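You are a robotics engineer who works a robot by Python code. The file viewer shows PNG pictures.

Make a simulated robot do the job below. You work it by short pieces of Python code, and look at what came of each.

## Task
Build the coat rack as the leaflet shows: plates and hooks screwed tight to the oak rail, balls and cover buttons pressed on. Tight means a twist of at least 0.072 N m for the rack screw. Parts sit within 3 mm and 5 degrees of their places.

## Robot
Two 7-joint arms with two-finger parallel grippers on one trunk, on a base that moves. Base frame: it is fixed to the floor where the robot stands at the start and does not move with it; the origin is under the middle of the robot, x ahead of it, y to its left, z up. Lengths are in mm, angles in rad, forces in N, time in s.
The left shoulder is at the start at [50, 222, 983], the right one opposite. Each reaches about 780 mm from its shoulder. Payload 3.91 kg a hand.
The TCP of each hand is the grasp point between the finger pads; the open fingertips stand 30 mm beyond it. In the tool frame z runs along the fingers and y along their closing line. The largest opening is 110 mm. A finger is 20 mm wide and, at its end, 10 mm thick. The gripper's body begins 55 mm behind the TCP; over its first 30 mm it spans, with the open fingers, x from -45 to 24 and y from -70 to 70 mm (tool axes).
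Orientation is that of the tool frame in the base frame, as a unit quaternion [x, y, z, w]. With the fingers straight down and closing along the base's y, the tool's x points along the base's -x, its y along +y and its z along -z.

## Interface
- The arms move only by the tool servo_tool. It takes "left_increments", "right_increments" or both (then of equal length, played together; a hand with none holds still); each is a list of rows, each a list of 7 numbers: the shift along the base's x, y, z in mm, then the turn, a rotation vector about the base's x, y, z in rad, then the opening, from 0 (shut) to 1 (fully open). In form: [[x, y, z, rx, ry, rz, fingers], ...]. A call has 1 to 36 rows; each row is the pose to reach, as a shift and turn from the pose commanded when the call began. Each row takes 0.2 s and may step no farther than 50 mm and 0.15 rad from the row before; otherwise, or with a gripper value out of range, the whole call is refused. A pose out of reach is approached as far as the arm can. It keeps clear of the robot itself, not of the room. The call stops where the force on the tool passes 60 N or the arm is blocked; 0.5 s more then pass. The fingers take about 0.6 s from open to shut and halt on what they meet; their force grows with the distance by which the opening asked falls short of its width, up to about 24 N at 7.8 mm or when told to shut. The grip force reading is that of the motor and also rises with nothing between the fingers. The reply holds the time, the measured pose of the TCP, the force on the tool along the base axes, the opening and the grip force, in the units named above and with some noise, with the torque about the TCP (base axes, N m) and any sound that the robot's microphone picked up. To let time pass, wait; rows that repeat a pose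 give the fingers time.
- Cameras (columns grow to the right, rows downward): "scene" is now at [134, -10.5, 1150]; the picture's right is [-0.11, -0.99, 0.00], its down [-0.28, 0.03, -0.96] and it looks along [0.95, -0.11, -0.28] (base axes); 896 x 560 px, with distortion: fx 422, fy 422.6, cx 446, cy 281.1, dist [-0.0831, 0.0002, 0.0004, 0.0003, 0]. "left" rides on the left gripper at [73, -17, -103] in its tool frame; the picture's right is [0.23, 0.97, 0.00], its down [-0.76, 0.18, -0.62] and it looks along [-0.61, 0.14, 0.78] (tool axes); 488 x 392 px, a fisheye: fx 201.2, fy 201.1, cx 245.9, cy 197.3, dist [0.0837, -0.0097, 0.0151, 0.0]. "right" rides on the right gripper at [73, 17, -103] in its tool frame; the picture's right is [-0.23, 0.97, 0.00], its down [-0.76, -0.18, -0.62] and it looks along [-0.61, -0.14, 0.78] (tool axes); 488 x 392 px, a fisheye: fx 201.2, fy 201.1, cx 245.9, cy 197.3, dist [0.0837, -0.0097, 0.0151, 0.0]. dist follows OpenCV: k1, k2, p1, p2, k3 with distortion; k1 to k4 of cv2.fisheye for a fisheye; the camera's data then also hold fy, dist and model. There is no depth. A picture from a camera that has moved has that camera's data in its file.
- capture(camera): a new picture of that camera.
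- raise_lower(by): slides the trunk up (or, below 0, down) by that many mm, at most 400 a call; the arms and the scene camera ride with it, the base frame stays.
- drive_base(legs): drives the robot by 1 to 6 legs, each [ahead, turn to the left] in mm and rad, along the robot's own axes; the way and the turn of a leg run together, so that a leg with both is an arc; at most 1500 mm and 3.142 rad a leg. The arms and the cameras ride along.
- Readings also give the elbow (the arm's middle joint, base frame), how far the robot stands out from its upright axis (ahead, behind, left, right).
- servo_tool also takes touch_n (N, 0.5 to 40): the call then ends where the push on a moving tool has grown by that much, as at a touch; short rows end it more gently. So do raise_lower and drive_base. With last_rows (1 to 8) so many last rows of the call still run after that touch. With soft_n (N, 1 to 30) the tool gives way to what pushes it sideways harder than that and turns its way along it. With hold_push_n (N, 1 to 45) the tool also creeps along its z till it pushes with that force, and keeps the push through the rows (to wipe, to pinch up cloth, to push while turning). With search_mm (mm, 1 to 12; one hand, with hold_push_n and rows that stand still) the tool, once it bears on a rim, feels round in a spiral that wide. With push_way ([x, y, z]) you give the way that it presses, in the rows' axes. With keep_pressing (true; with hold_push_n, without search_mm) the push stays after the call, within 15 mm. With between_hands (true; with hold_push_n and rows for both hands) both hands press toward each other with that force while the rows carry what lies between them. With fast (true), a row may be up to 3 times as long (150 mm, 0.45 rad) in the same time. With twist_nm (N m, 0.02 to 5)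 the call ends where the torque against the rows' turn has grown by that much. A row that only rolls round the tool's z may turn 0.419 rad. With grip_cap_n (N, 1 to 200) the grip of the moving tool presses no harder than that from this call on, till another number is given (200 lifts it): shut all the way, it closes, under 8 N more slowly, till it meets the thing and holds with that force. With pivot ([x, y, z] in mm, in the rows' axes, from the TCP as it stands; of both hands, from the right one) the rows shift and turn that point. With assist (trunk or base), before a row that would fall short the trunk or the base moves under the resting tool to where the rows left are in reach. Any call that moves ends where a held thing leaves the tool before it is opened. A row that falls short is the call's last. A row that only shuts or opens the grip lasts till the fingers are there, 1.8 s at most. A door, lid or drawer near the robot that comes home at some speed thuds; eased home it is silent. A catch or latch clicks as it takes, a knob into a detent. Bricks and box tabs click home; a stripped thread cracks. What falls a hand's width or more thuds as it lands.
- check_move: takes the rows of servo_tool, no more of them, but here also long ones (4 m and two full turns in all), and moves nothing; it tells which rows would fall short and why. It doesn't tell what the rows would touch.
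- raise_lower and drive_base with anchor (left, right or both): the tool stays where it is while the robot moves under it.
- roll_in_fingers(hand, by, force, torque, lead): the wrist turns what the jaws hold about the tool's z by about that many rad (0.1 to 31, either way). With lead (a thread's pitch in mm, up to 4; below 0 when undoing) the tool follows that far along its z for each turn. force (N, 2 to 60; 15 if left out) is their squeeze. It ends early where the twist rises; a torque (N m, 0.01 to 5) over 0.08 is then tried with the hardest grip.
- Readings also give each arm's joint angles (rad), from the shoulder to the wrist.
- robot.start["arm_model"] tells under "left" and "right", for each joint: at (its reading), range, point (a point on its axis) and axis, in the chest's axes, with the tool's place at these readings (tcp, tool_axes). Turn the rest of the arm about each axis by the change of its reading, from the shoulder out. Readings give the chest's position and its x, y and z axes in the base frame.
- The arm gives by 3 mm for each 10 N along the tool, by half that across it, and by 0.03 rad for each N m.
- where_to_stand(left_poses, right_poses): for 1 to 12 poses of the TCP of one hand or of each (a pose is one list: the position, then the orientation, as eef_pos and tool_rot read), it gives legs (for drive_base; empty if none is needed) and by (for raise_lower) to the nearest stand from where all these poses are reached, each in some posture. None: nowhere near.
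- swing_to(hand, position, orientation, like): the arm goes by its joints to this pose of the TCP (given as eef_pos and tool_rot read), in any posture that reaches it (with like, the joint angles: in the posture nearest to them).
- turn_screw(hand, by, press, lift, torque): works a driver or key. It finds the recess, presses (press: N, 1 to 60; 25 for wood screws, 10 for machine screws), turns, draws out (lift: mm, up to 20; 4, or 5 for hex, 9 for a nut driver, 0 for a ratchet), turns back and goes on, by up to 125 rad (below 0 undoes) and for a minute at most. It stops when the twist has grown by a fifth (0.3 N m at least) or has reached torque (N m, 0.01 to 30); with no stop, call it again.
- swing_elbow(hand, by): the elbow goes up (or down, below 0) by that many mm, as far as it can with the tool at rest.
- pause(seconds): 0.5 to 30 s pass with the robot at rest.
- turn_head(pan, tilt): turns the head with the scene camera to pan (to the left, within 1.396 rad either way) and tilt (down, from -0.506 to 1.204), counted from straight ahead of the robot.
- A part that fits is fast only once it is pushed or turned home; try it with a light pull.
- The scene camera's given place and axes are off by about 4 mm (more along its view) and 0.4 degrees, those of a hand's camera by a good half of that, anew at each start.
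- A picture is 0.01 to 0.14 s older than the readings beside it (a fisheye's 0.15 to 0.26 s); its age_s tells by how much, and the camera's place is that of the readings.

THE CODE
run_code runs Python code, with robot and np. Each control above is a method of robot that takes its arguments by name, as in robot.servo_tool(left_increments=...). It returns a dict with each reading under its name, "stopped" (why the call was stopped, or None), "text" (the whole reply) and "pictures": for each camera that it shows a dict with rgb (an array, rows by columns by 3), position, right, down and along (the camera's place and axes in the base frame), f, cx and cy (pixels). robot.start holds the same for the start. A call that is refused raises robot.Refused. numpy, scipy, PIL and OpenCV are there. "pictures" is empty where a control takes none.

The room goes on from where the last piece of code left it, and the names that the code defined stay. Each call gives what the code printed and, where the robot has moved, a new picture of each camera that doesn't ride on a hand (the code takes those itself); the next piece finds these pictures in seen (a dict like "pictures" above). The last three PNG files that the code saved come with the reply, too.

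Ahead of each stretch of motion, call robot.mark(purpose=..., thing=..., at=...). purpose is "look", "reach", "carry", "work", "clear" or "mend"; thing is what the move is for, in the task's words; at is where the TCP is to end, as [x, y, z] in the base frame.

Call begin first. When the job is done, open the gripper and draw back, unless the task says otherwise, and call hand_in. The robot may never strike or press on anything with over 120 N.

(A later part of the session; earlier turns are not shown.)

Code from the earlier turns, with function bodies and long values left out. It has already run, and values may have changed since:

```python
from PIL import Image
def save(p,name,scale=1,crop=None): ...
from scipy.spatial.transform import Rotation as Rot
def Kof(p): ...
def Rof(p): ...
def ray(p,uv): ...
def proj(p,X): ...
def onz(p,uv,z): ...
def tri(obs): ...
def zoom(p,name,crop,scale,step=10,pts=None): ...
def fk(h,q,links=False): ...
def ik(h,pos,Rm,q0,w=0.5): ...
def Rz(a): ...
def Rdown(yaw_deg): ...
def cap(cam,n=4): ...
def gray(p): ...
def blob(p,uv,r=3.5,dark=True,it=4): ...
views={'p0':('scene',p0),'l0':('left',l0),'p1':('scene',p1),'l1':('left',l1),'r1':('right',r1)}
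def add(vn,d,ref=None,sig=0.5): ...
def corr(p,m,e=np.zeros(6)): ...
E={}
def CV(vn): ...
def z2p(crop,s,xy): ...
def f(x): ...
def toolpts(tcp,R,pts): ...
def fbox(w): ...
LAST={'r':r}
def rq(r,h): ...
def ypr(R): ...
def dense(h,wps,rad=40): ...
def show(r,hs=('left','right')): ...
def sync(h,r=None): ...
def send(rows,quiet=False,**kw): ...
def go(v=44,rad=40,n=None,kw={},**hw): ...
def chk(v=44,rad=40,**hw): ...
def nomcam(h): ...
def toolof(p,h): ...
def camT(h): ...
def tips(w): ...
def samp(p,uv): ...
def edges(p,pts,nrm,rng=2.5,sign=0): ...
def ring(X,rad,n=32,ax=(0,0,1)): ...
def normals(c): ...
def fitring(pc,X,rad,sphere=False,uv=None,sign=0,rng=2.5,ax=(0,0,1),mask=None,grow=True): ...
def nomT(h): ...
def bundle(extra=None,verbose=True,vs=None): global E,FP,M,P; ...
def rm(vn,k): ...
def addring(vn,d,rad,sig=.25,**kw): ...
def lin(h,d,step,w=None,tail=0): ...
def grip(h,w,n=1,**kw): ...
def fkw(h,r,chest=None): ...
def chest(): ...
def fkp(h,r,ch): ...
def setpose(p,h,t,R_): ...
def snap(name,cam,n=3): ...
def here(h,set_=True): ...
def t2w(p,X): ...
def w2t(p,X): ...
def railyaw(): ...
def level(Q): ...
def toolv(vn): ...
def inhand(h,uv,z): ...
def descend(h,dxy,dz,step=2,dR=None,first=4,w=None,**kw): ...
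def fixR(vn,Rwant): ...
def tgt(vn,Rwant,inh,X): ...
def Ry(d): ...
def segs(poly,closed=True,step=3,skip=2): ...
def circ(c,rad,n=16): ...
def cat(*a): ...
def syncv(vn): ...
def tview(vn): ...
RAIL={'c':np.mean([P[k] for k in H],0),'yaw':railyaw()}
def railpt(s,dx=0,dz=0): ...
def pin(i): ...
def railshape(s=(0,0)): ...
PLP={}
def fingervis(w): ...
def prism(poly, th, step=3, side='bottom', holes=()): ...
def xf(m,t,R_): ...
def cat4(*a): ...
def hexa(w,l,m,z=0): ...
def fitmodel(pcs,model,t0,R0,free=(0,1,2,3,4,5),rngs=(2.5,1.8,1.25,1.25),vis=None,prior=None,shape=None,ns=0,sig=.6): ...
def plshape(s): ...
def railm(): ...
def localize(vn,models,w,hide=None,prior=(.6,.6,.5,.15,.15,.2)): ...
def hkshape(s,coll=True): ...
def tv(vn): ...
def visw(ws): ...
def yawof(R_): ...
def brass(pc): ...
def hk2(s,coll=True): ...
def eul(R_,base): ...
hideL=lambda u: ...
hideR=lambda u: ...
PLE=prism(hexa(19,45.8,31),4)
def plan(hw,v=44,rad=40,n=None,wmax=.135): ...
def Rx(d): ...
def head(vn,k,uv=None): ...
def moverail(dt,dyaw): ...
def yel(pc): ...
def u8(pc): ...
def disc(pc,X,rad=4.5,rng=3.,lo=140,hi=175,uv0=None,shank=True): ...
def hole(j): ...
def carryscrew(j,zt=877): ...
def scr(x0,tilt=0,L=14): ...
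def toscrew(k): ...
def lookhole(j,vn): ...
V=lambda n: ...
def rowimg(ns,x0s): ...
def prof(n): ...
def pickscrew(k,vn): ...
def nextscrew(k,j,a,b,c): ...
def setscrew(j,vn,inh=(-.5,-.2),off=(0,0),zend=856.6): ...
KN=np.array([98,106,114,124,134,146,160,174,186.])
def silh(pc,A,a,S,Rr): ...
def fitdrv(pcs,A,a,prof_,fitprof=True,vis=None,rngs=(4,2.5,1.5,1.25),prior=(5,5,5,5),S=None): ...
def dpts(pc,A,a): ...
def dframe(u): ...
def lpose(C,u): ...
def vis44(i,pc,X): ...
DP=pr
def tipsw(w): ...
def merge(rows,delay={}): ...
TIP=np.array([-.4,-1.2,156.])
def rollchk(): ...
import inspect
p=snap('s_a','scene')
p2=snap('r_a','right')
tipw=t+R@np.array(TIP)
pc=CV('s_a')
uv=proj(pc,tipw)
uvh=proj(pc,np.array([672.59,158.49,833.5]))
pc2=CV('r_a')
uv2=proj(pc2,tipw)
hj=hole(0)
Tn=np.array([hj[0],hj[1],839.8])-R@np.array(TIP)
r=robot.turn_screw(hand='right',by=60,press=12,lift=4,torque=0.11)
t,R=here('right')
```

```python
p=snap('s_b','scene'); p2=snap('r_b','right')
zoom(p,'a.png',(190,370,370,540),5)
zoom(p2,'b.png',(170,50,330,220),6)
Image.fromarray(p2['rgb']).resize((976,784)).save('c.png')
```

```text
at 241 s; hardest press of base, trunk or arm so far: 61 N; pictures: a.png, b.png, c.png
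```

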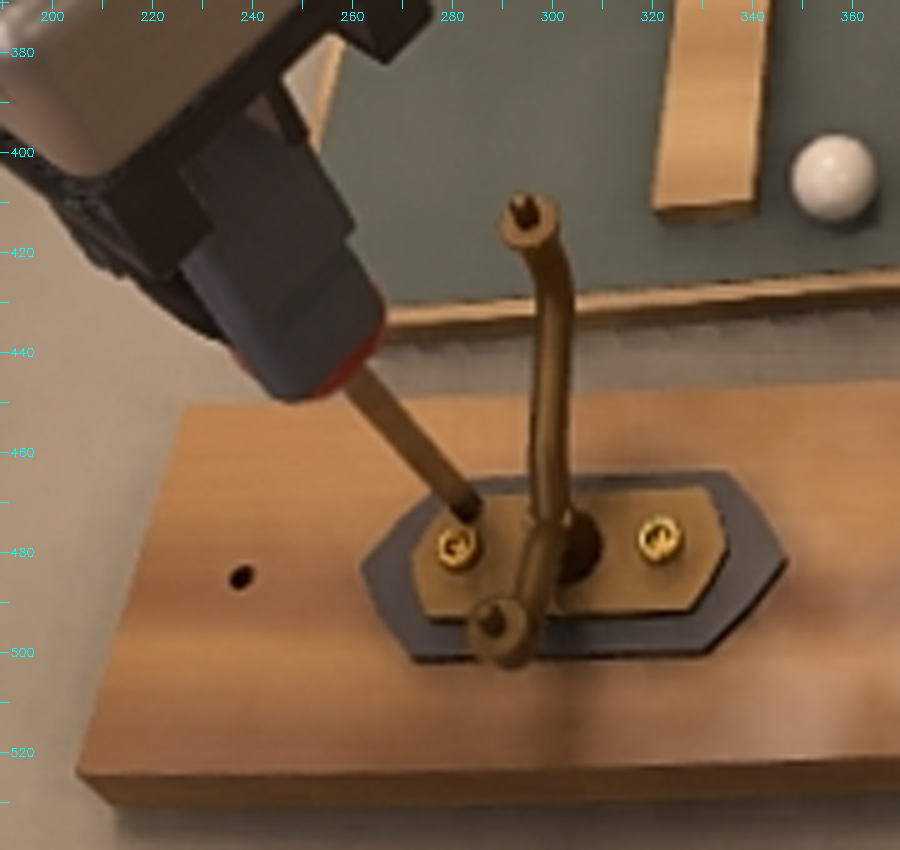

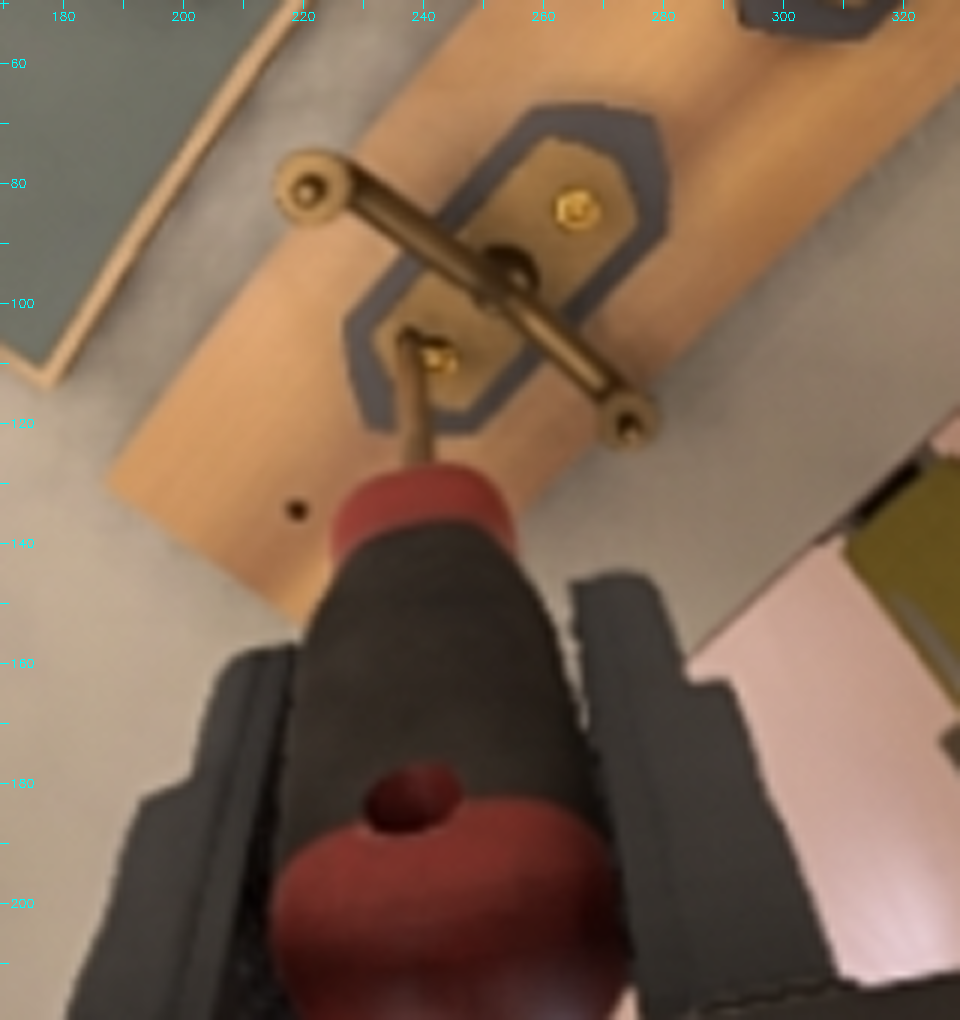

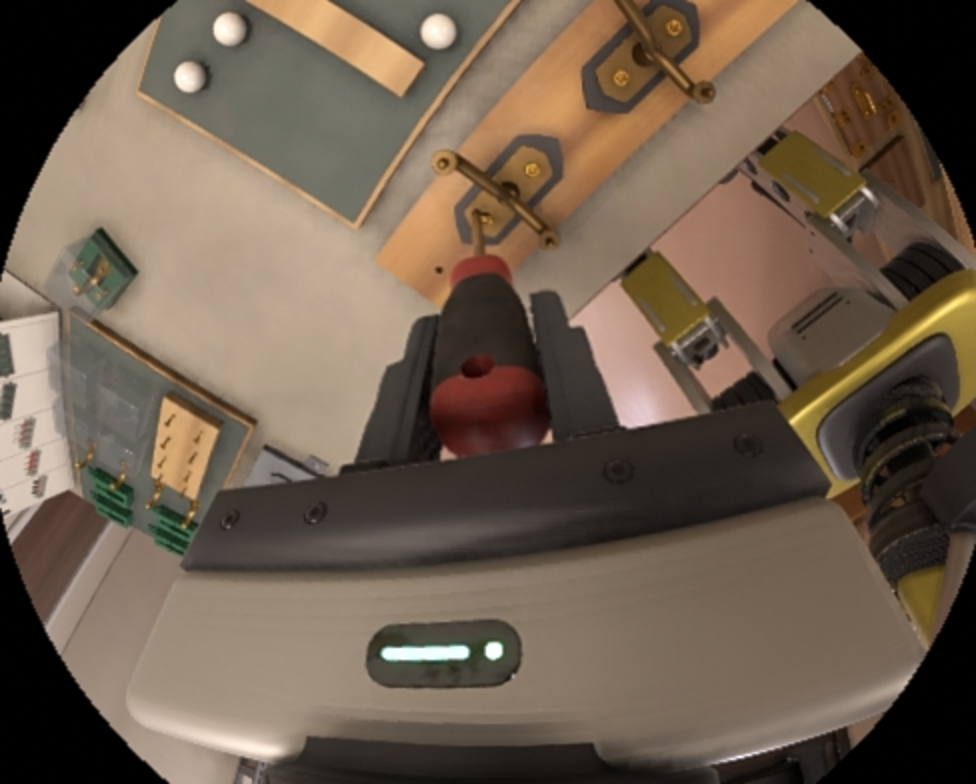

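```python
t,R=here('right')
# rail refit: scene view, relative to s_a (localized on the old rail pose)
mods=lambda:[railm()]+[(PLE,)+PLP[i] for i in range(3)]
hid=lambda uv:np.zeros(len(uv),bool)
localize('s_a',mods(),0,prior=(3,3,3,.5,.5,.5))
E['s_b']=E['s_a'].copy()
pc=CV('s_b')
c=RAIL['c'];m=cat4(*[xf(m_,t_-c,R_) for m_,t_,R_ in mods()])
t1,R1,x,e,X=fitmodel([pc],m,c+[2.5,0,0],Rz(np.radians(-1.2)),free=(0,1,5),rngs=(4,3,2,1.25,1.25))
print(t1-c,ypr(R1),e)
zoom(pc,'a.png',(190,380,640,550),3,pts=proj(pc,X))
# driver in the hand
ct=tv('r_b')
print(proj(ct,np.array(TIP)))
hp=CV('r_b')
tipW=tri([(pc,(283.5,473.5)),(hp,(237.5,104.5))]);print(tipW)
```

```text
s_a loc [ 0.21  0.15  0.1  -0.04 -0.5  -0.16] res 0.151 332
[ 3.78 -0.92  0.  ] [-178.99    0.   -180.  ] 0.18663393017731095
[243.88 116.23]
(array([687.99, 158.95, 825.  ]), [array([ 0.2, -0. ]), array([-0.1,  0.1])])
at 241 s; hardest press of base, trunk or arm so far: 61 N; pictures: a.png
```

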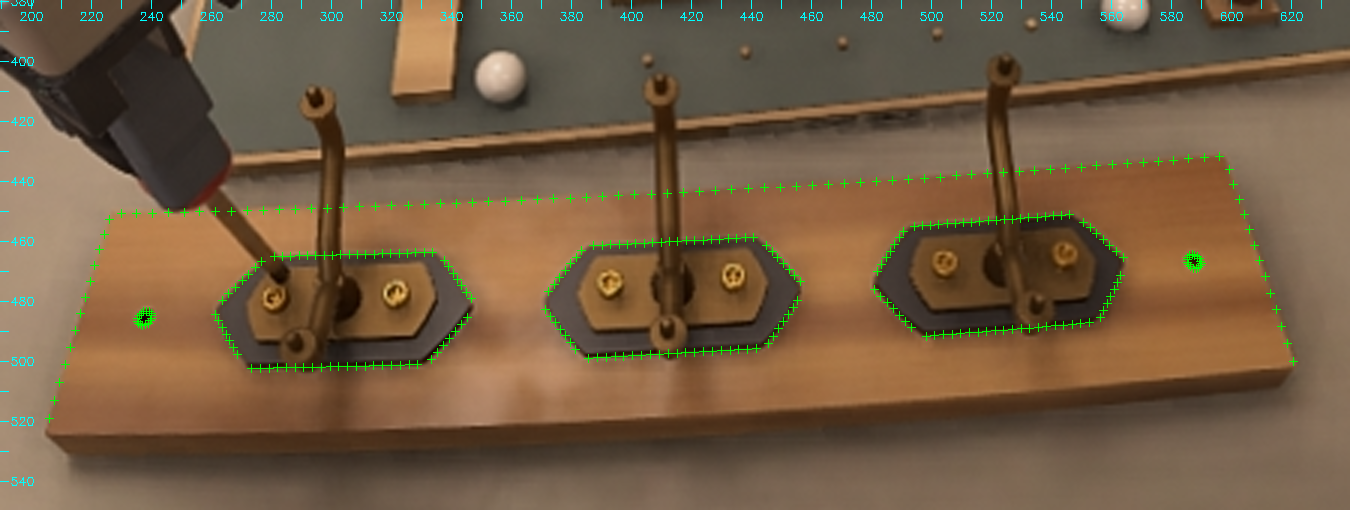

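```python
dyaw=np.degrees(Rot.from_matrix(R1).as_rotvec()[2]);print(dyaw)
moverail(t1-c,dyaw);print(RAIL,[hole(j).round(1) for j in range(6)])
hp=CV('r_b');tt,RR=toolv('r_b')
hide=lambda uv:(np.abs(uv[:,0]-243)<30)&(uv[:,1]>122)
localize('r_b',mods(),31.8,hide=hide,prior=(2,2,1.5,.4,.4,.4))
hp=CV('r_b');tt,RR=toolv('r_b');print(tt,ypr(RR))
A0=np.array([688,159,827.]);a0_=(tt-A0)/np.linalg.norm(tt-A0)
Ssh=np.r_[np.arange(8,84,3.)]
def visd(i,p_,X):
    uv=proj(p_,X)
    if i==0: return (uv[:,0]>262)&(uv[:,1]>443)
    return (uv[:,1]<124)|(uv[:,1]>130)
Sall=np.r_[Ssh,np.arange(100,170,3.)]
def visd2(i,p_,X):
    uv=proj(p_,X);s=np.r_[Sall,Sall]
    if i==0: return (s<92)&(uv[:,0]>260)
    return ((s<92)&(uv[:,1]<124))|(s>105)
Ad,ad,_,e=fitdrv([pc,hp],A0,a0_,DP,fitprof=False,vis=visd2,S=Sall,rngs=(3,2,1.5,1.25))
print(Ad,ad,e)
print('tool frame tip',RR.T@(Ad-tt),'axis',RR.T@ad, 'axis at tcp', RR.T@(Ad+ad*156-tt))
def dp2(pc,A,a): return proj(pc,np.vstack([silh(pc,A,a,Sall,np.where(Sall<92,DP[0],np.interp(Sall,KN,DP[1:]))),A]))
zoom(pc,'a.png',(220,400,340,510),7,pts=dp2(pc,Ad,ad));zoom(hp,'b.png',(190,80,300,230),6,pts=dp2(hp,Ad,ad));
```

```text
-1.0098552774489222
{'c': array([680.31,  21.74, 819.13]), 'yaw': np.float64(0.7258933263368463)} [array([678.8, 157.6, 826.8]), array([679.6, 115.6, 826.8]), array([680. ,  42.7, 826.8]), array([680.5,   0.7, 826.8]), array([681.7, -72. , 826.8]), array([ 682.2, -114. ,  826.8])]
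r_b loc [ 1.44  0.4  -1.88  0.36 -0.12  0.9 ] res 0.445 209
[668.65 160.55 984.64] [146.75  -0.5    0.44]
[687.42 156.53 826.95] [-0.1   0.02  0.99] 0.12116768289547067
tool frame tip [ 17.43  -5.16 157.8 ] axis [-0.09  0.03 -1.  ] axis at tcp [ 3.24 -0.16  2.53]
at 241 s; hardest press of base, trunk or arm so far: 61 N; pictures: a.png, b.png
```

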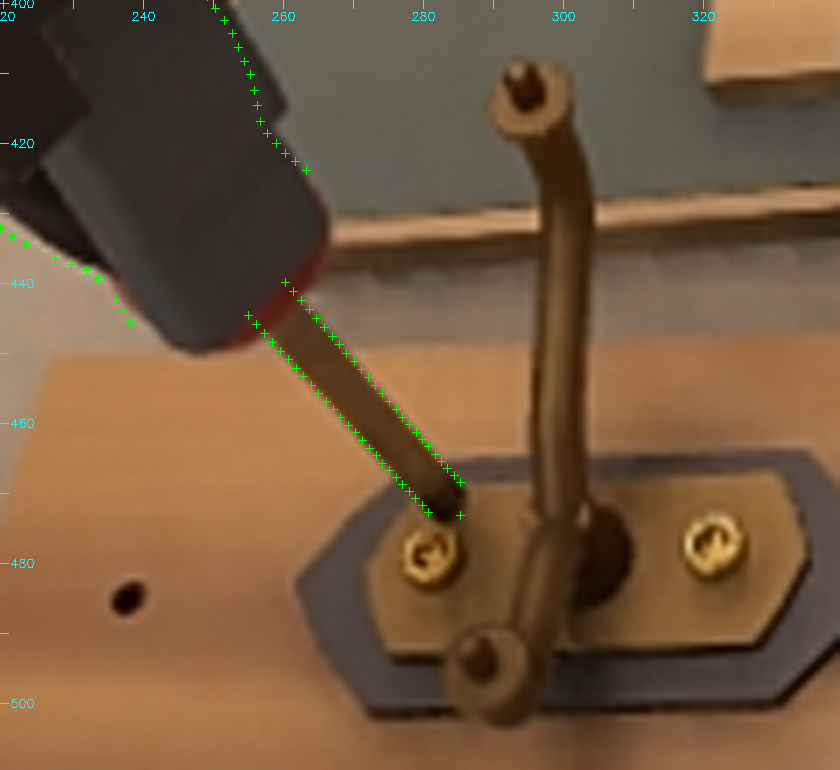

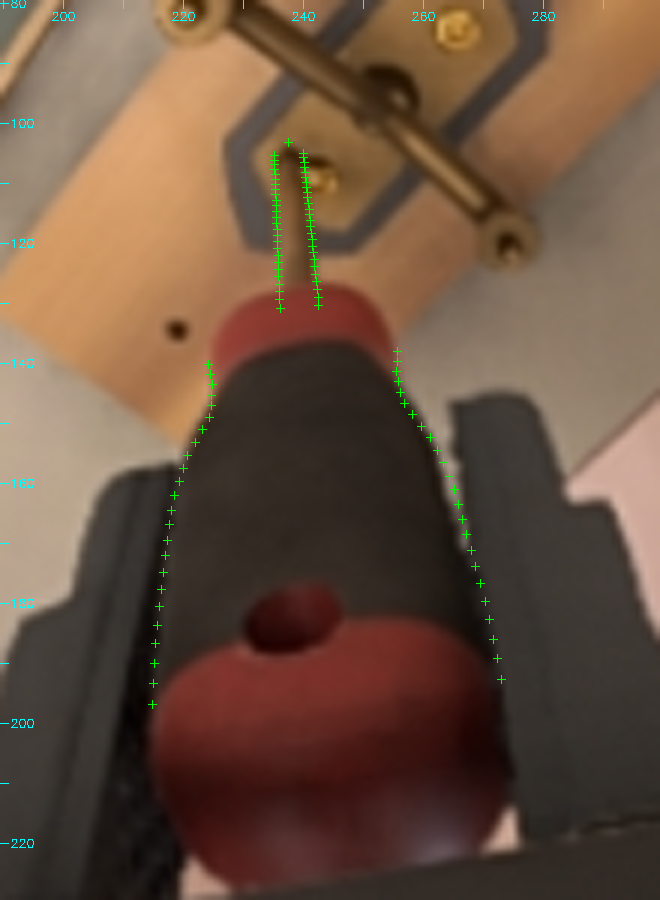

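```python
a_=zoom(views['r_a'][1],None,(190,90,300,240),5);b_=zoom(views['r_b'][1],None,(190,90,300,240),5)
Image.fromarray(np.hstack([a_,b_])).save('a.png')
p3=snap('l_b','left');Image.fromarray(p3['rgb']).resize((976,784)).save('b.png')
a_=zoom(views['s_a'][1],None,(265,465,335,500),12);b_=zoom(views['s_b'][1],None,(266,460,336,495),12)
Image.fromarray(np.vstack([a_,b_])).save('c.png')
```

```text
at 241 s; hardest press of base, trunk or arm so far: 61 N; pictures: a.png, b.png, c.png
```

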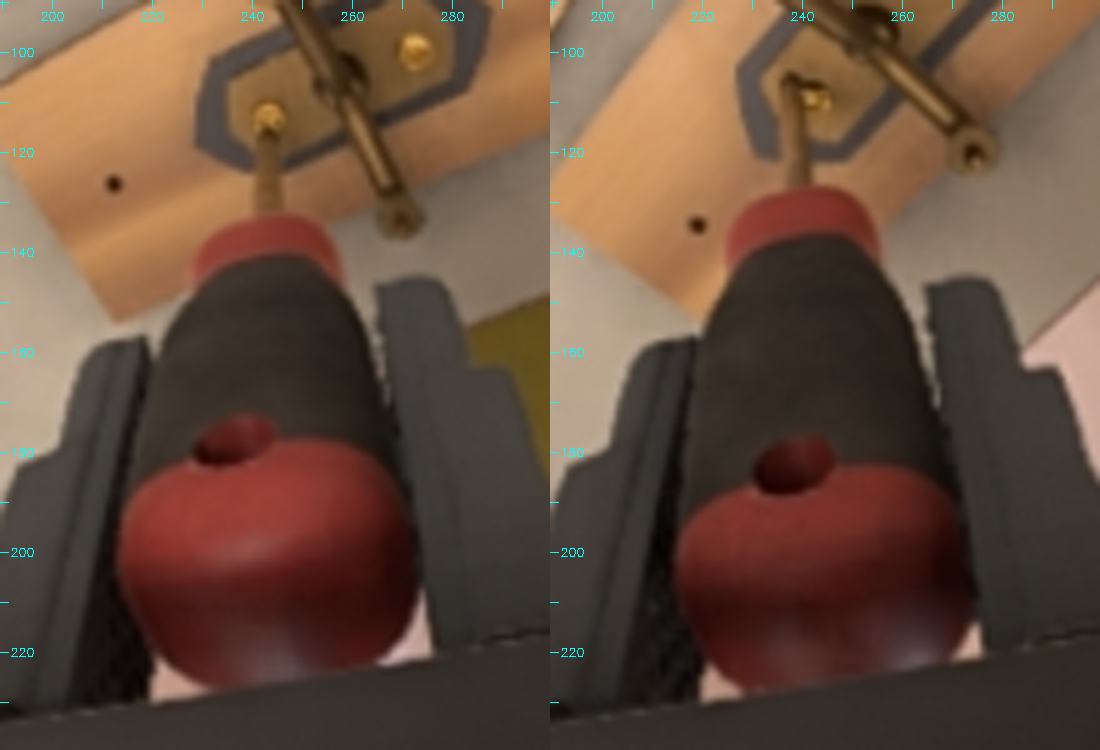

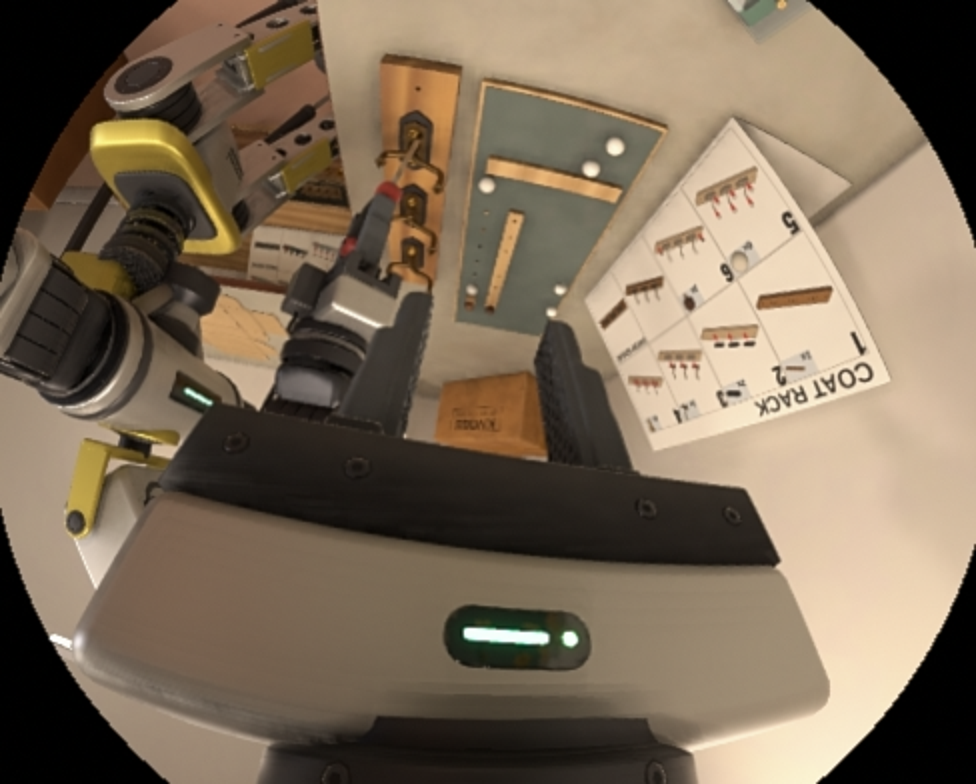

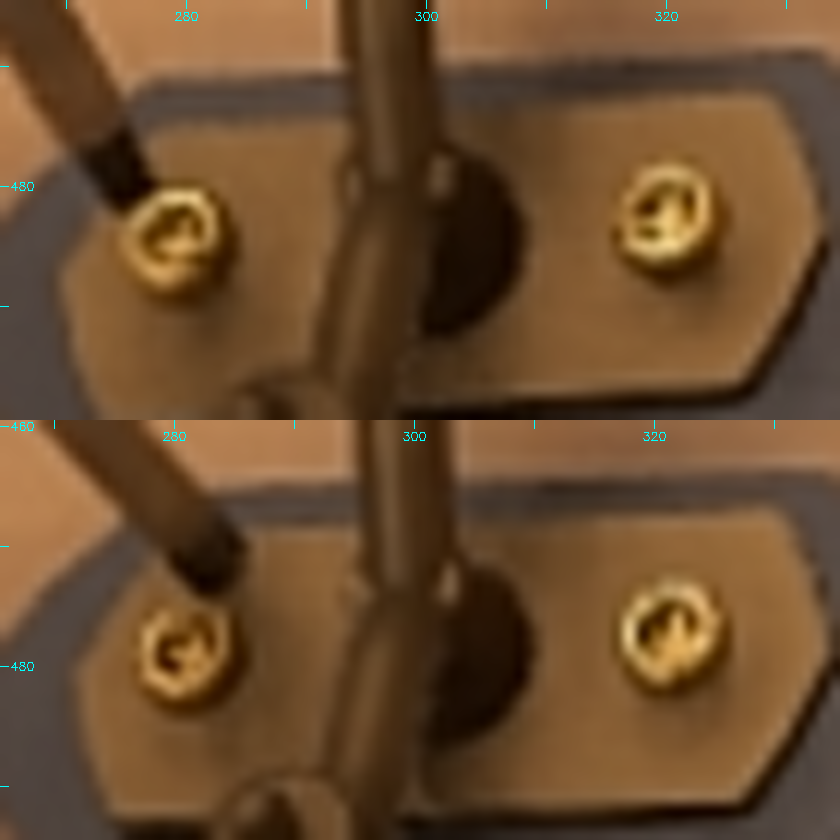

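```python
E['r_b']=np.zeros(6);hp=CV('r_b')
m=cat4(*[xf(m_,t_,R_) for m_,t_,R_ in mods()])
zoom(hp,'a.png',(170,0,410,170),5,pts=proj(hp,m[0]))
print(LAST['r']['right_eef_pos'],here('right')[0],chest(),ypr(rq(LAST['r'],'right')),ypr(here('right')[1]))
```

```text
[670.6, 161.6, 981.2] [670.09 160.93 982.76] [ 363.2   -0.1 1133.1] [147.26  -0.41   0.59] [147.26  -0.56   0.65]
at 241 s; hardest press of base, trunk or arm so far: 61 N; pictures: a.png
```

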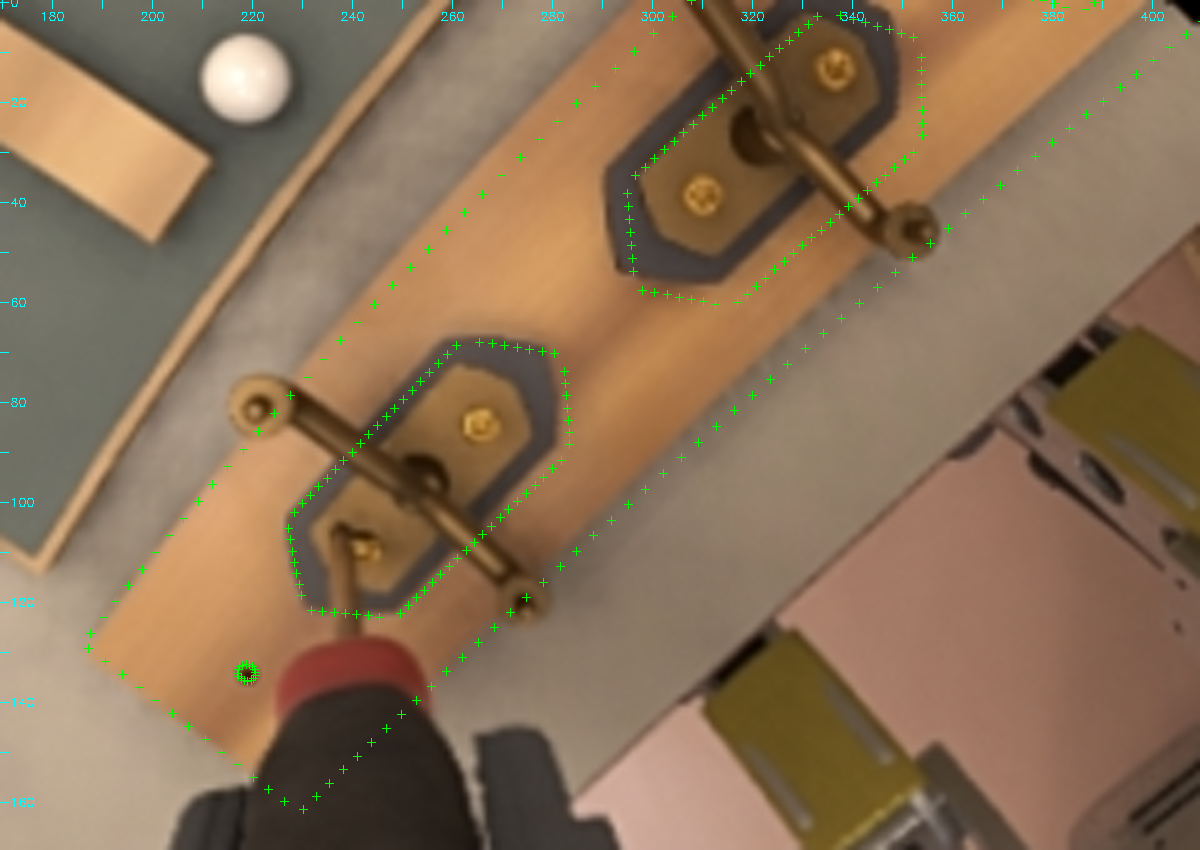

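```python
def loc2(vn,models,w,hide=None,prior=(2,2,1,.4,.4,3),yaw0=0,rngs=(4,3,2,1.25,1.25)):
    E[vn]=np.zeros(6);pc=CV(vn);c=pc['tool'][0] if 'tool' in pc else RAIL['c'];m=cat4(*[xf(m,t-c,R_) for m,t,R_ in models])
    fv=fingervis(w) if 'tool' in pc else (lambda *a:True)
    t,R_,x,e,X=fitmodel([pc],m,c,Rz(np.radians(yaw0)),prior=prior,rngs=rngs,vis=lambda i,p_,X:fv(i,p_,X)&(True if hide is None else ~hide(proj(p_,X))))
    o=views[vn][1]['position'];E[vn]=np.r_[R_.T@(o-t)+c-o,Rot.from_matrix(R_.T).as_rotvec()*1000];print(vn,'loc',x,'res',round(e,3),len(X));return X
hideD=lambda uv:((np.abs(uv[:,0]-242)<22+(uv[:,1]-125)*.3)&(uv[:,1]>122))|((np.abs(uv[:,0]-241)<6)&(uv[:,1]>105))
for y0 in(2.3,-2.3): X=loc2('r_b',mods(),31.8,hideD,yaw0=y0)
X=loc2('r_b',mods(),31.8,hideD,yaw0=2.3)
hp=CV('r_b');tt,RR=toolv('r_b');print(tt,ypr(RR))
zoom(hp,'a.png',(170,0,410,170),5,pts=proj(hp,X));
```

```text
r_b loc [ 0.8  -0.07 -0.5   0.09 -0.14  0.58] res 0.143 200
r_b loc [ 2.87 -0.66  0.24  0.09 -0.23 -0.51] res 0.569 198
r_b loc [ 0.8  -0.07 -0.5   0.09 -0.14  0.58] res 0.143 200
[669.29 161.03 983.26] [144.63  -0.51   0.58]
at 241 s; hardest press of base, trunk or arm so far: 61 N; pictures: a.png
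```

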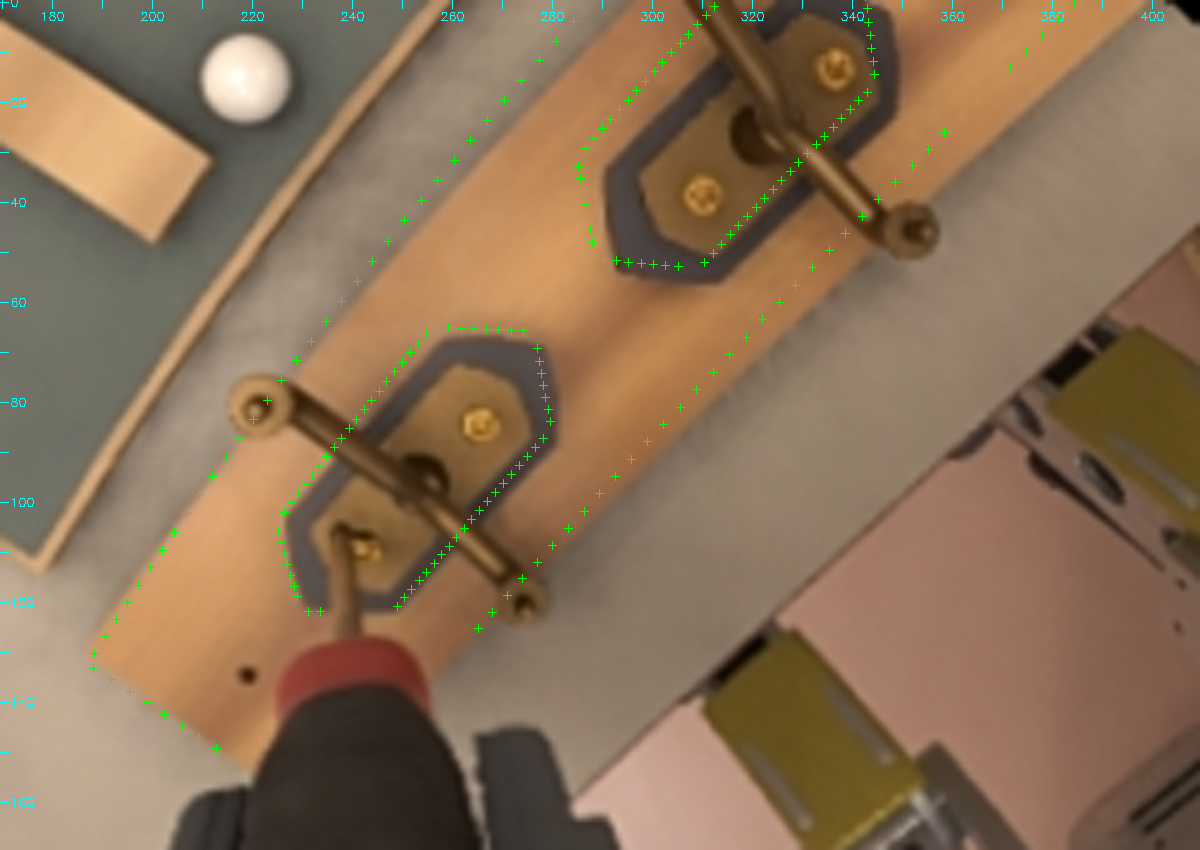

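```python
Ad,ad,_,e=fitdrv([pc,hp],A0,a0_,DP,fitprof=False,vis=visd2,S=Sall,rngs=(3,2,1.5,1.25))
tipT=RR.T@(Ad-tt);print(Ad,tipT,RR.T@ad,RR.T@(Ad+ad*156-tt),e)
t,R=here('right')
Rv=Rdown(147.26)
Tn=np.r_[hole(0)[:2],838]-Rv@tipT
robot.mark(purpose='mend',thing='screwdriver',at=[float(x) for x in Tn])
print(t,Tn)
r=go(6,3,right=[(t+[0,0,Tn[2]-t[2]],R,0),(Tn,Rv,0)])
t,R=here('right');print(t,ypr(R))
ps=snap('s_c','scene');pr_=snap('r_c','right')
E['s_c']=E['s_a'].copy()
zoom(ps,'a.png',(240,430,340,510),9);zoom(pr_,'b.png',(205,80,285,150),11);
```

```text
[687.67 156.77 826.98] [ 17.23  -5.07 156.38] [-0.09  0.03 -1.  ] [ 3.03 -0.08  1.11] 0.1114120002262606
[670.09 160.93 982.76] [661.54 162.67 994.38]
t 242.0 stopped: None
  right pos [662.0, 162.8, 993.2] cmd [661.5 162.7 994.4] ypr [147.01   0.07  -0.22] F [-0.7, -0.7, -0.8] T [0.01, 0.01, 0.01] w 31.8 g 23.8 q [1.9, -0.27, -1.68, 1.47, -1.23, 1.42, 2.27]
  > right joints allow a turn about the tool's z of: [0.873, -5.236]
  > hardest press of base, trunk or arm so far: 61 N
  > stops so far: 1
[660.9  162.95 993.92] [147.21   0.2   -0.13]
at 242 s; hardest press of base, trunk or arm so far: 61 N; pictures: scene, a.png, b.png
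```

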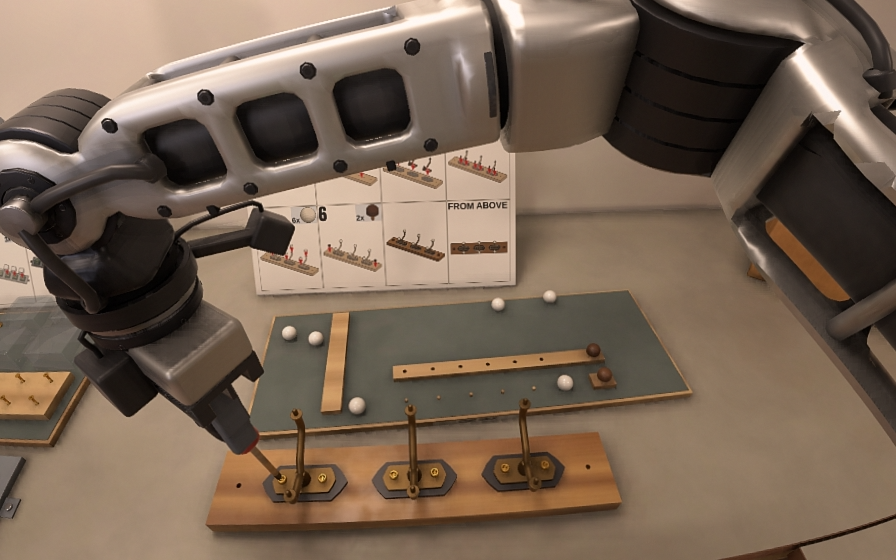

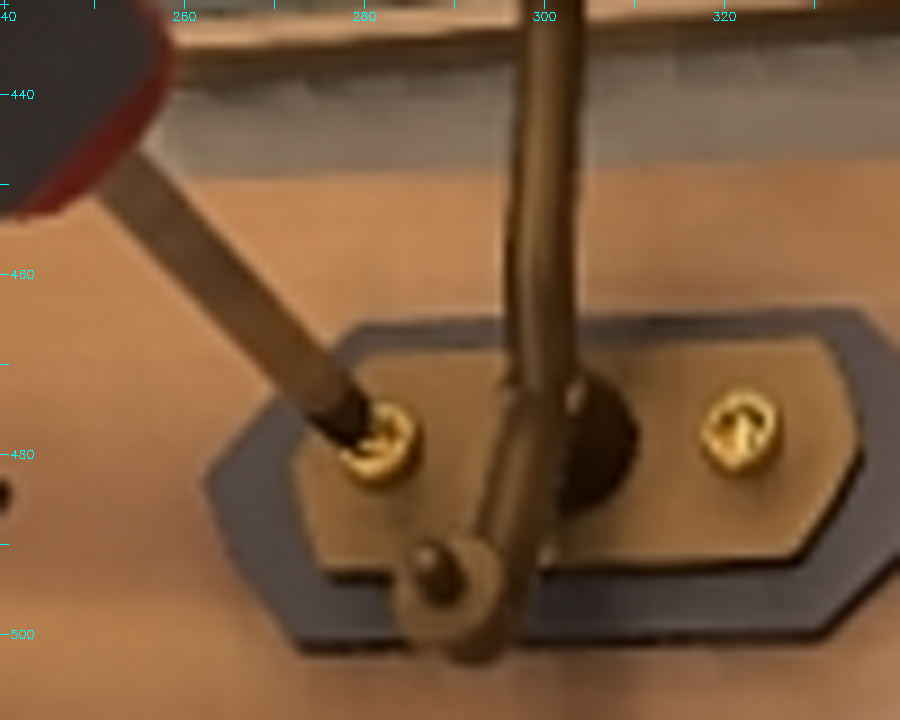

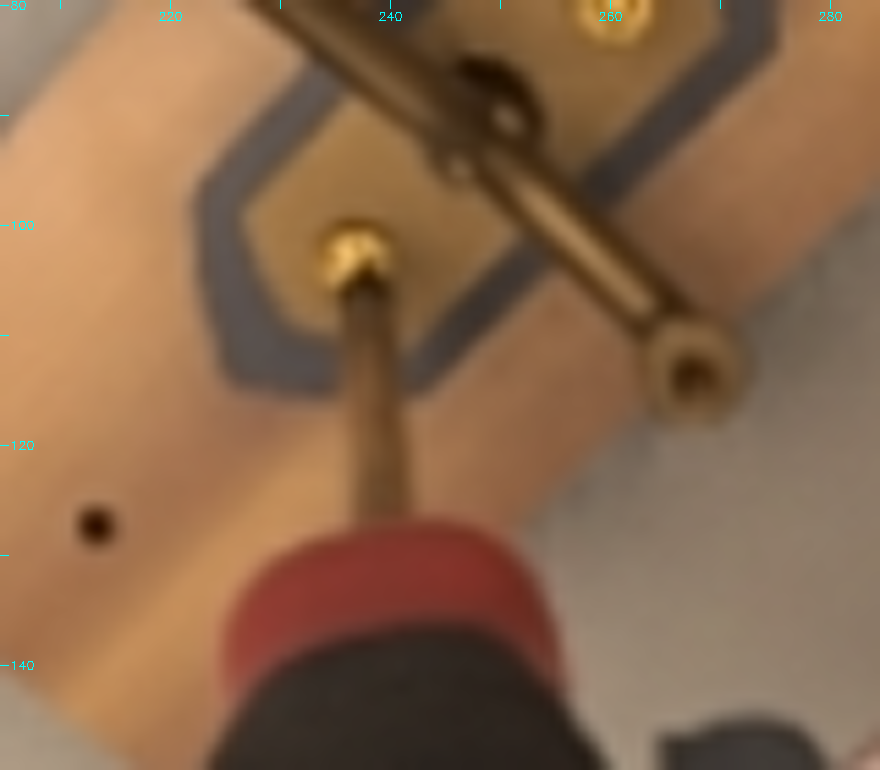

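```python
DT={'tip':tipT.copy(),'ax':RR.T@ad}
MC=[0]
def meas(j,pic=True,zs=831.7,fresh=True):
    if fresh: MC[0]+=1
    sn,rn='sm%d'%MC[0],'rm%d'%MC[0]
    if fresh: snap(sn,'scene');snap(rn,'right')
    E[sn]=E['s_a'].copy();pc=CV(sn);t,R_=fkp('right',LAST['r'],chest())
    A=t+R_@DT['tip'];a=R_@DT['ax']
    # what the hand hides in the scene picture
    def vs(i,p_,X):
        o=p_['position'];ok=np.ones(len(X),bool)
        for s in np.linspace(.3,1,120):
            Y=o+(X-o)*s;h=(Y-A)@a;d=np.linalg.norm(np.cross(Y-A,a),axis=1)
            ok&=~((h>0)&(d<np.interp(h,[0,88,92,120,125,205,210,400],[5,5,17,19,36,40,85,110])))
        return ok
    c=RAIL['c'];m=cat4(*[xf(m_,t_-c,Rq) for m_,t_,Rq in mods()])
    t1,R1,x,e,X=fitmodel([pc],m,c,np.eye(3),free=(0,1,5),rngs=(3,2,1.25,1.25),vis=vs)
    dy=np.degrees(Rot.from_matrix(R1).as_rotvec()[2]);print('rail moved',(t1-c).round(2),round(dy,2),'res',round(e,2));moverail(t1-c,dy)
    tu=proj(tv(rn),DT['tip'])
    hd=lambda uv:((np.abs(uv[:,0]-242)<22+(uv[:,1]-125)*.3)&(uv[:,1]>122))|((np.abs(uv[:,0]-tu[0])<7)&(uv[:,1]>tu[1]-2))
    loc2(rn,mods(),31.8,hd,prior=(1,1,.6,.25,.25,1),rngs=(3,2,1.25,1.25));hp=CV(rn);tt,RR=toolv(rn)
    A=tt+RR@DT['tip'];a=RR@DT['ax'];s2=np.r_[Sall,Sall]
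    def vd(i,p_,X):
        if i==0:
            o=p_['position'];ok=(s2<80)&(s2>9)
            for s in np.linspace(.5,.98,100):
                Y=o+(X-o)*s;Q=(Y-tt)@RR;h=(Y-A)@a;d=np.linalg.norm(np.cross(Y-A,a),axis=1)
                ok&=~((h>90)&(h<190)&(d<17))&~((np.abs(Q[:,0])<13)&(np.abs(Q[:,1])<33)&(Q[:,2]<33))
            return ok
        return ((s2<55)&(s2>9))|(s2>105)
    A,a,_,e=fitdrv([pc,hp],A,a,DP,fitprof=False,vis=vd,S=Sall,rngs=(2.5,2,1.5,1.25))
    DT['tip']=RR.T@(A-tt);DT['ax']=RR.T@a;hj=hole(j)
    print('tcp',tt.round(2),ypr(RR),'fk',t.round(2),'\n tip',A.round(2),'hole',hj.round(2),'tip-hole',(A-hj)[:2].round(2),'\n tool tip',DT['tip'].round(2),'axis at z=10',(DT['tip']+DT['ax']*146).round(2),'res',round(e,2))
    H=np.r_[hj[:2],zs];u1,_=disc(pc,H);u2,_=disc(hp,H);print(' head offs px',(u1-proj(pc,H)).round(2),(u2-proj(hp,H)).round(2))
    if pic:
        o=[]
        for p_,(wx,wy,sc) in((pc,(36,40,10)),(hp,(24,27,15))):
            u=proj(p_,H).astype(int);pts=proj(p_,np.vstack([silh(p_,A,a,Sall[:16:3],np.full(6,DP[0])),A,H]))
            o.append(zoom(p_,None,(u[0]-wx,u[1]-wy,u[0]+wx,u[1]+wy),sc,pts=pts)[:800])
        Image.fromarray(np.hstack(o)).save('m.png')
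    return A,a,tt,RR
A,a,tt,RR=meas(0)
```

```text
rail moved [ 0.   -0.02  0.  ] 0.01 res 0.18
rm1 loc [-0.98  1.04 -0.34  0.22  0.07 -0.16] res 0.166 221
tcp [661.89 161.91 994.26] [147.3    0.16  -0.25] fk [660.9  162.95 993.92] 
 tip [677.3  157.33 837.7 ] hole [678.76 157.58 826.83] tip-hole [-1.46 -0.26] 
 tool tip [ 15.44  -5.29 156.54] axis at z=10 [ 3.15 -0.7  11.13] res 0.12
 head offs px [-0.79  0.74] [ 0.06 -0.82]
at 242 s; hardest press of base, trunk or arm so far: 61 N; pictures: m.png
```

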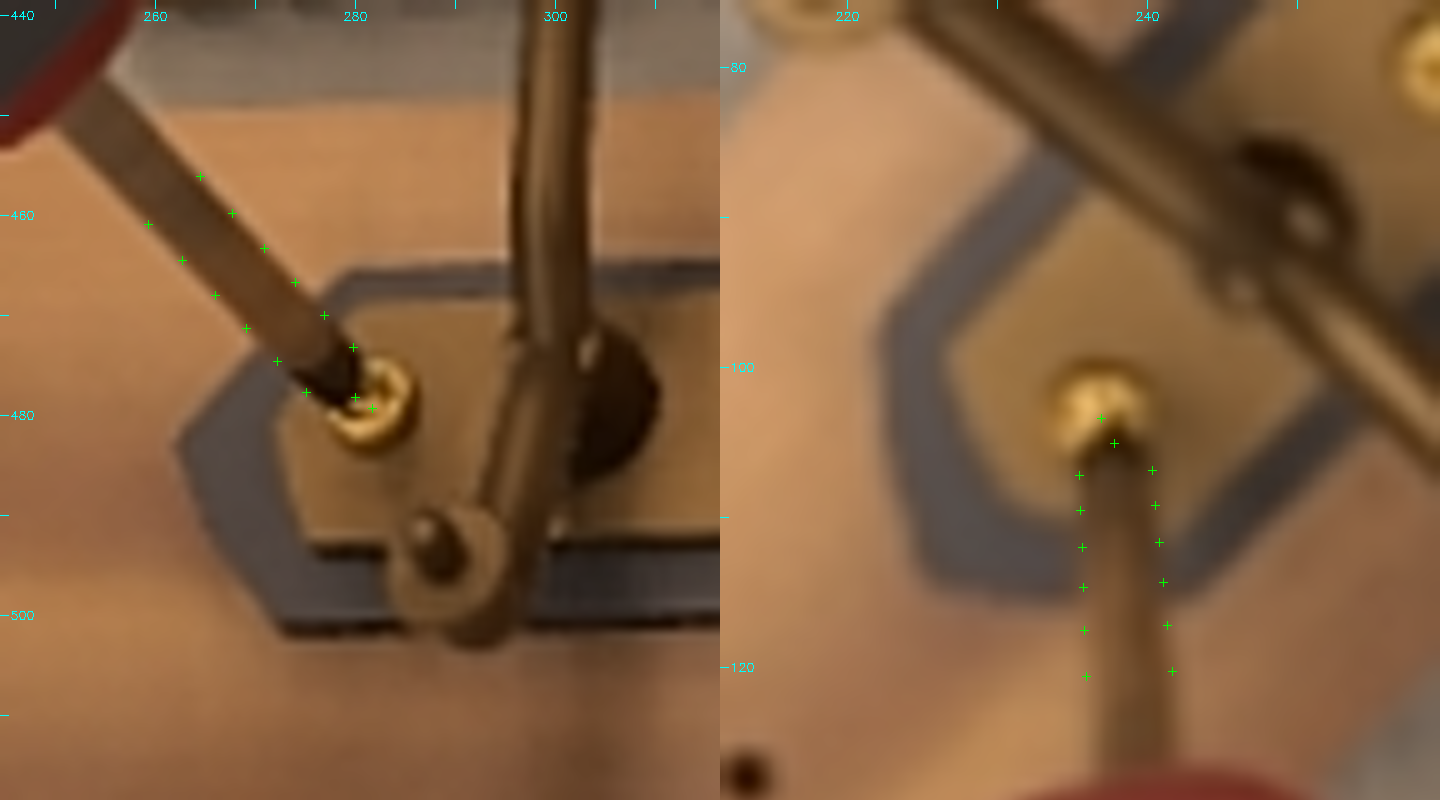

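```python
t,R=here('right')
robot.mark(purpose='mend',thing='screwdriver',at=[float(t[0]+1.4),float(t[1]),float(t[2]-7)])
r=descend('right',(1.45,-0.1),0,step=[1,2.5,4,5,6,7,8,9,10,11],touch_n=4)
t2,R2=here('right');print(t2,t2-t,'tip',t2+R2@DT['tip'])
A,a,tt,RR=meas(0)
```

```text
t 244.5 stopped: stopped in row 10 (right hand): the force on the tool changed by as much as was asked; the commanded pose now lies on the row's line, as far along as the tool got
  right pos [664.8, 163.7, 986.2] cmd [664.8 163.7 986.2] ypr [147.12   0.03  -0.11] F [0.6, 0.9, -0.1] T [0.03, -0.08, 0.0] w 31.8 g 23.8 q [1.89, -0.28, -1.69, 1.47, -1.24, 1.4, 2.27]
  > right joints allow a turn about the tool's z of: [0.698, -5.236]
  > hardest press of base, trunk or arm so far: 61 N
  > stops so far: 1
  > stopped in row 10 (right hand): the force on the tool changed by as much as was asked; the commanded pose now lies on the row's line, as far along as the tool got
[663.28 163.72 986.28] [ 2.38  0.77 -7.64] tip [679.   159.58 829.73]
rail moved [ 0.   -0.09  0.  ] -0.0 res 0.17
rm2 loc [ 0.56  0.98 -0.36  0.19 -0.09 -0.23] res 0.167 217
tcp [662.72 162.73 986.64] [147.29   0.1   -0.19] fk [663.28 163.72 986.28] 
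 tip [679.26 157.39 830.19] hole [678.77 157.5  826.83] tip-hole [ 0.49 -0.1 ] 
 tool tip [ 16.75  -5.01 156.44] axis at z=10 [ 3.61 -0.55 11.1 ] res 0.09
 head offs px [-3.07 -1.74] [-0.04 -1.06]
at 244 s; hardest press of base, trunk or arm so far: 61 N; pictures: scene, m.png
```

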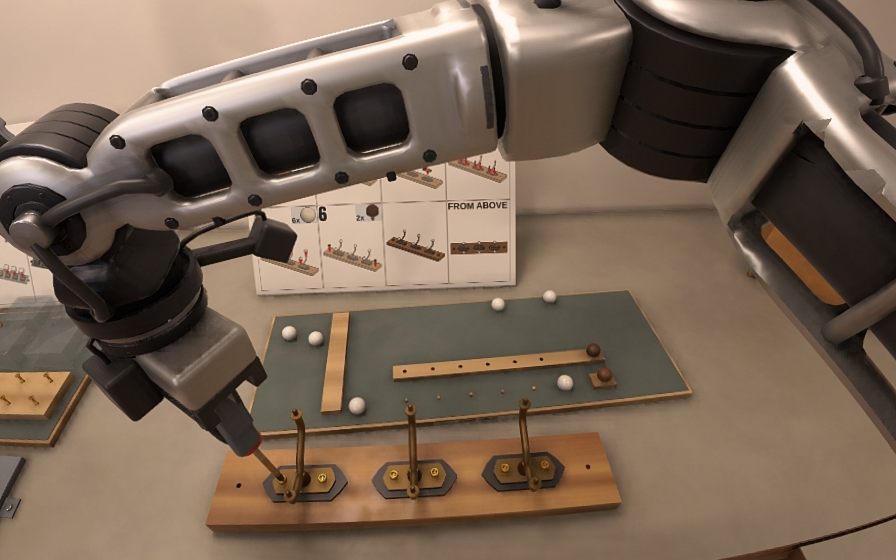

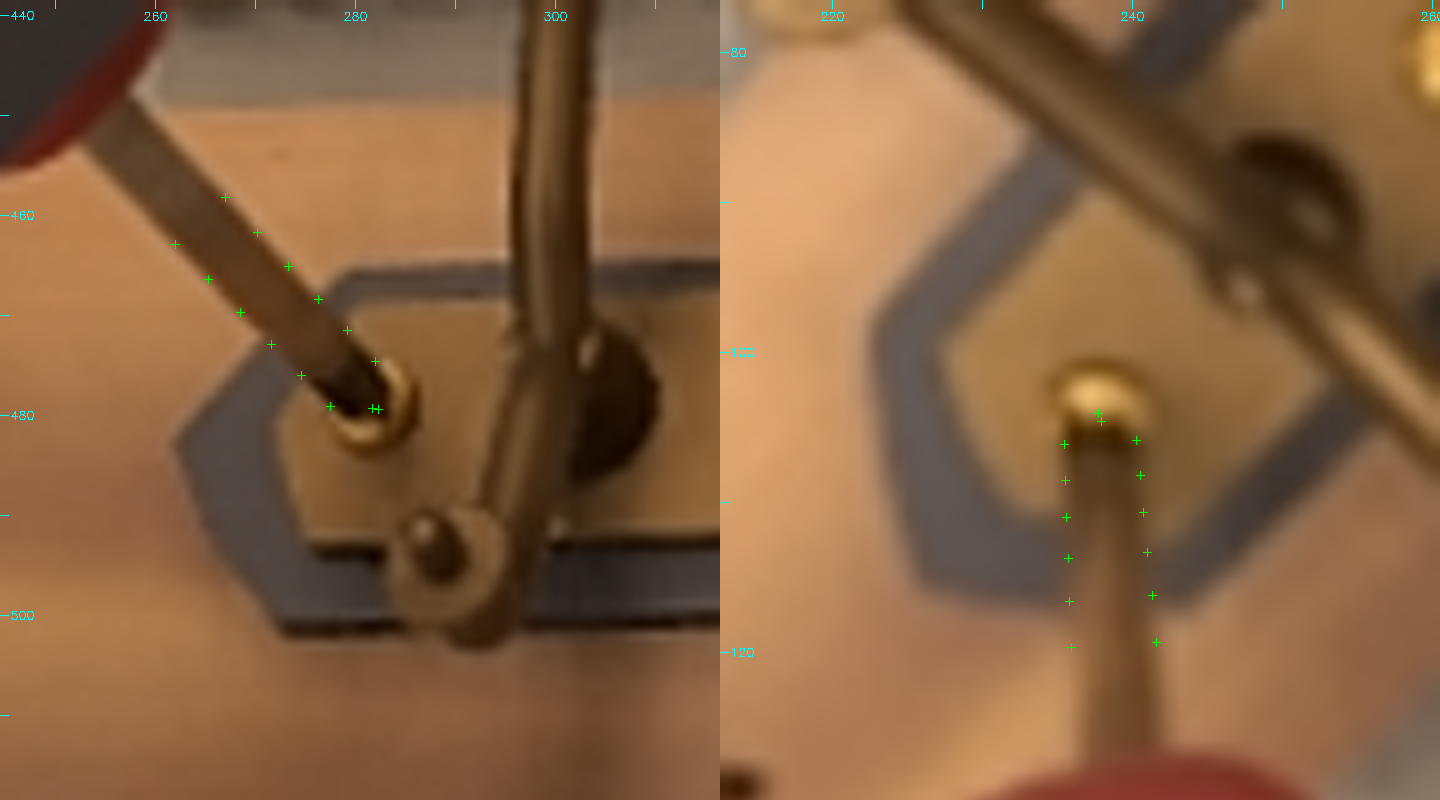

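```python
t,R=here('right')
d=RR@np.array([16.75,-4.6,0]);d[2]=0;print(d)
robot.mark(purpose='mend',thing='screwdriver',at=[float(x) for x in t+d])
f=[0,0,.1,.2,.3,.4,.4]
r=send({'right':np.array([np.r_[d*k,0,0,0,0] for k in f])},hold_push_n=9)
t2,R2=here('right');print(t2,t2-t)
A,a,tt,RR=meas(0)
```

```text
[16.58 -5.18  0.  ]
t 246.1 stopped: None
  right pos [670.0, 161.5, 986.5] cmd [670.  161.5 986.5] ypr [147.12   0.37   0.35] F [-1.5, -0.1, 9.9] T [0.02, 0.09, -0.03] w 31.9 g 23.6 q [1.88, -0.26, -1.69, 1.46, -1.24, 1.4, 2.25]
  > right joints allow a turn about the tool's z of: [0.873, -5.236]
  > hardest press of base, trunk or arm so far: 61 N
  > stops so far: 1
[668.47 161.41 986.74] [ 5.19 -2.31  0.46]
rail moved [0.01 0.07 0.  ] -0.0 res 0.15
rm3 loc [ 0.98  0.56 -0.49  0.14 -0.13 -0.17] res 0.127 186
tcp [667.49 160.85 987.23] [147.41   0.59   0.18] fk [668.47 161.41 986.74] 
 tip [679.26 157.58 830.31] hole [678.78 157.57 826.83] tip-hole [0.48 0.01] 
 tool tip [ 13.31  -4.06 156.78] axis at z=10 [ 3.69 -0.4  11.14] res 0.11
 head offs px [-2.4  -1.54] [-0.46 -1.12]
at 246 s; hardest press of base, trunk or arm so far: 61 N; pictures: scene, m.png
```

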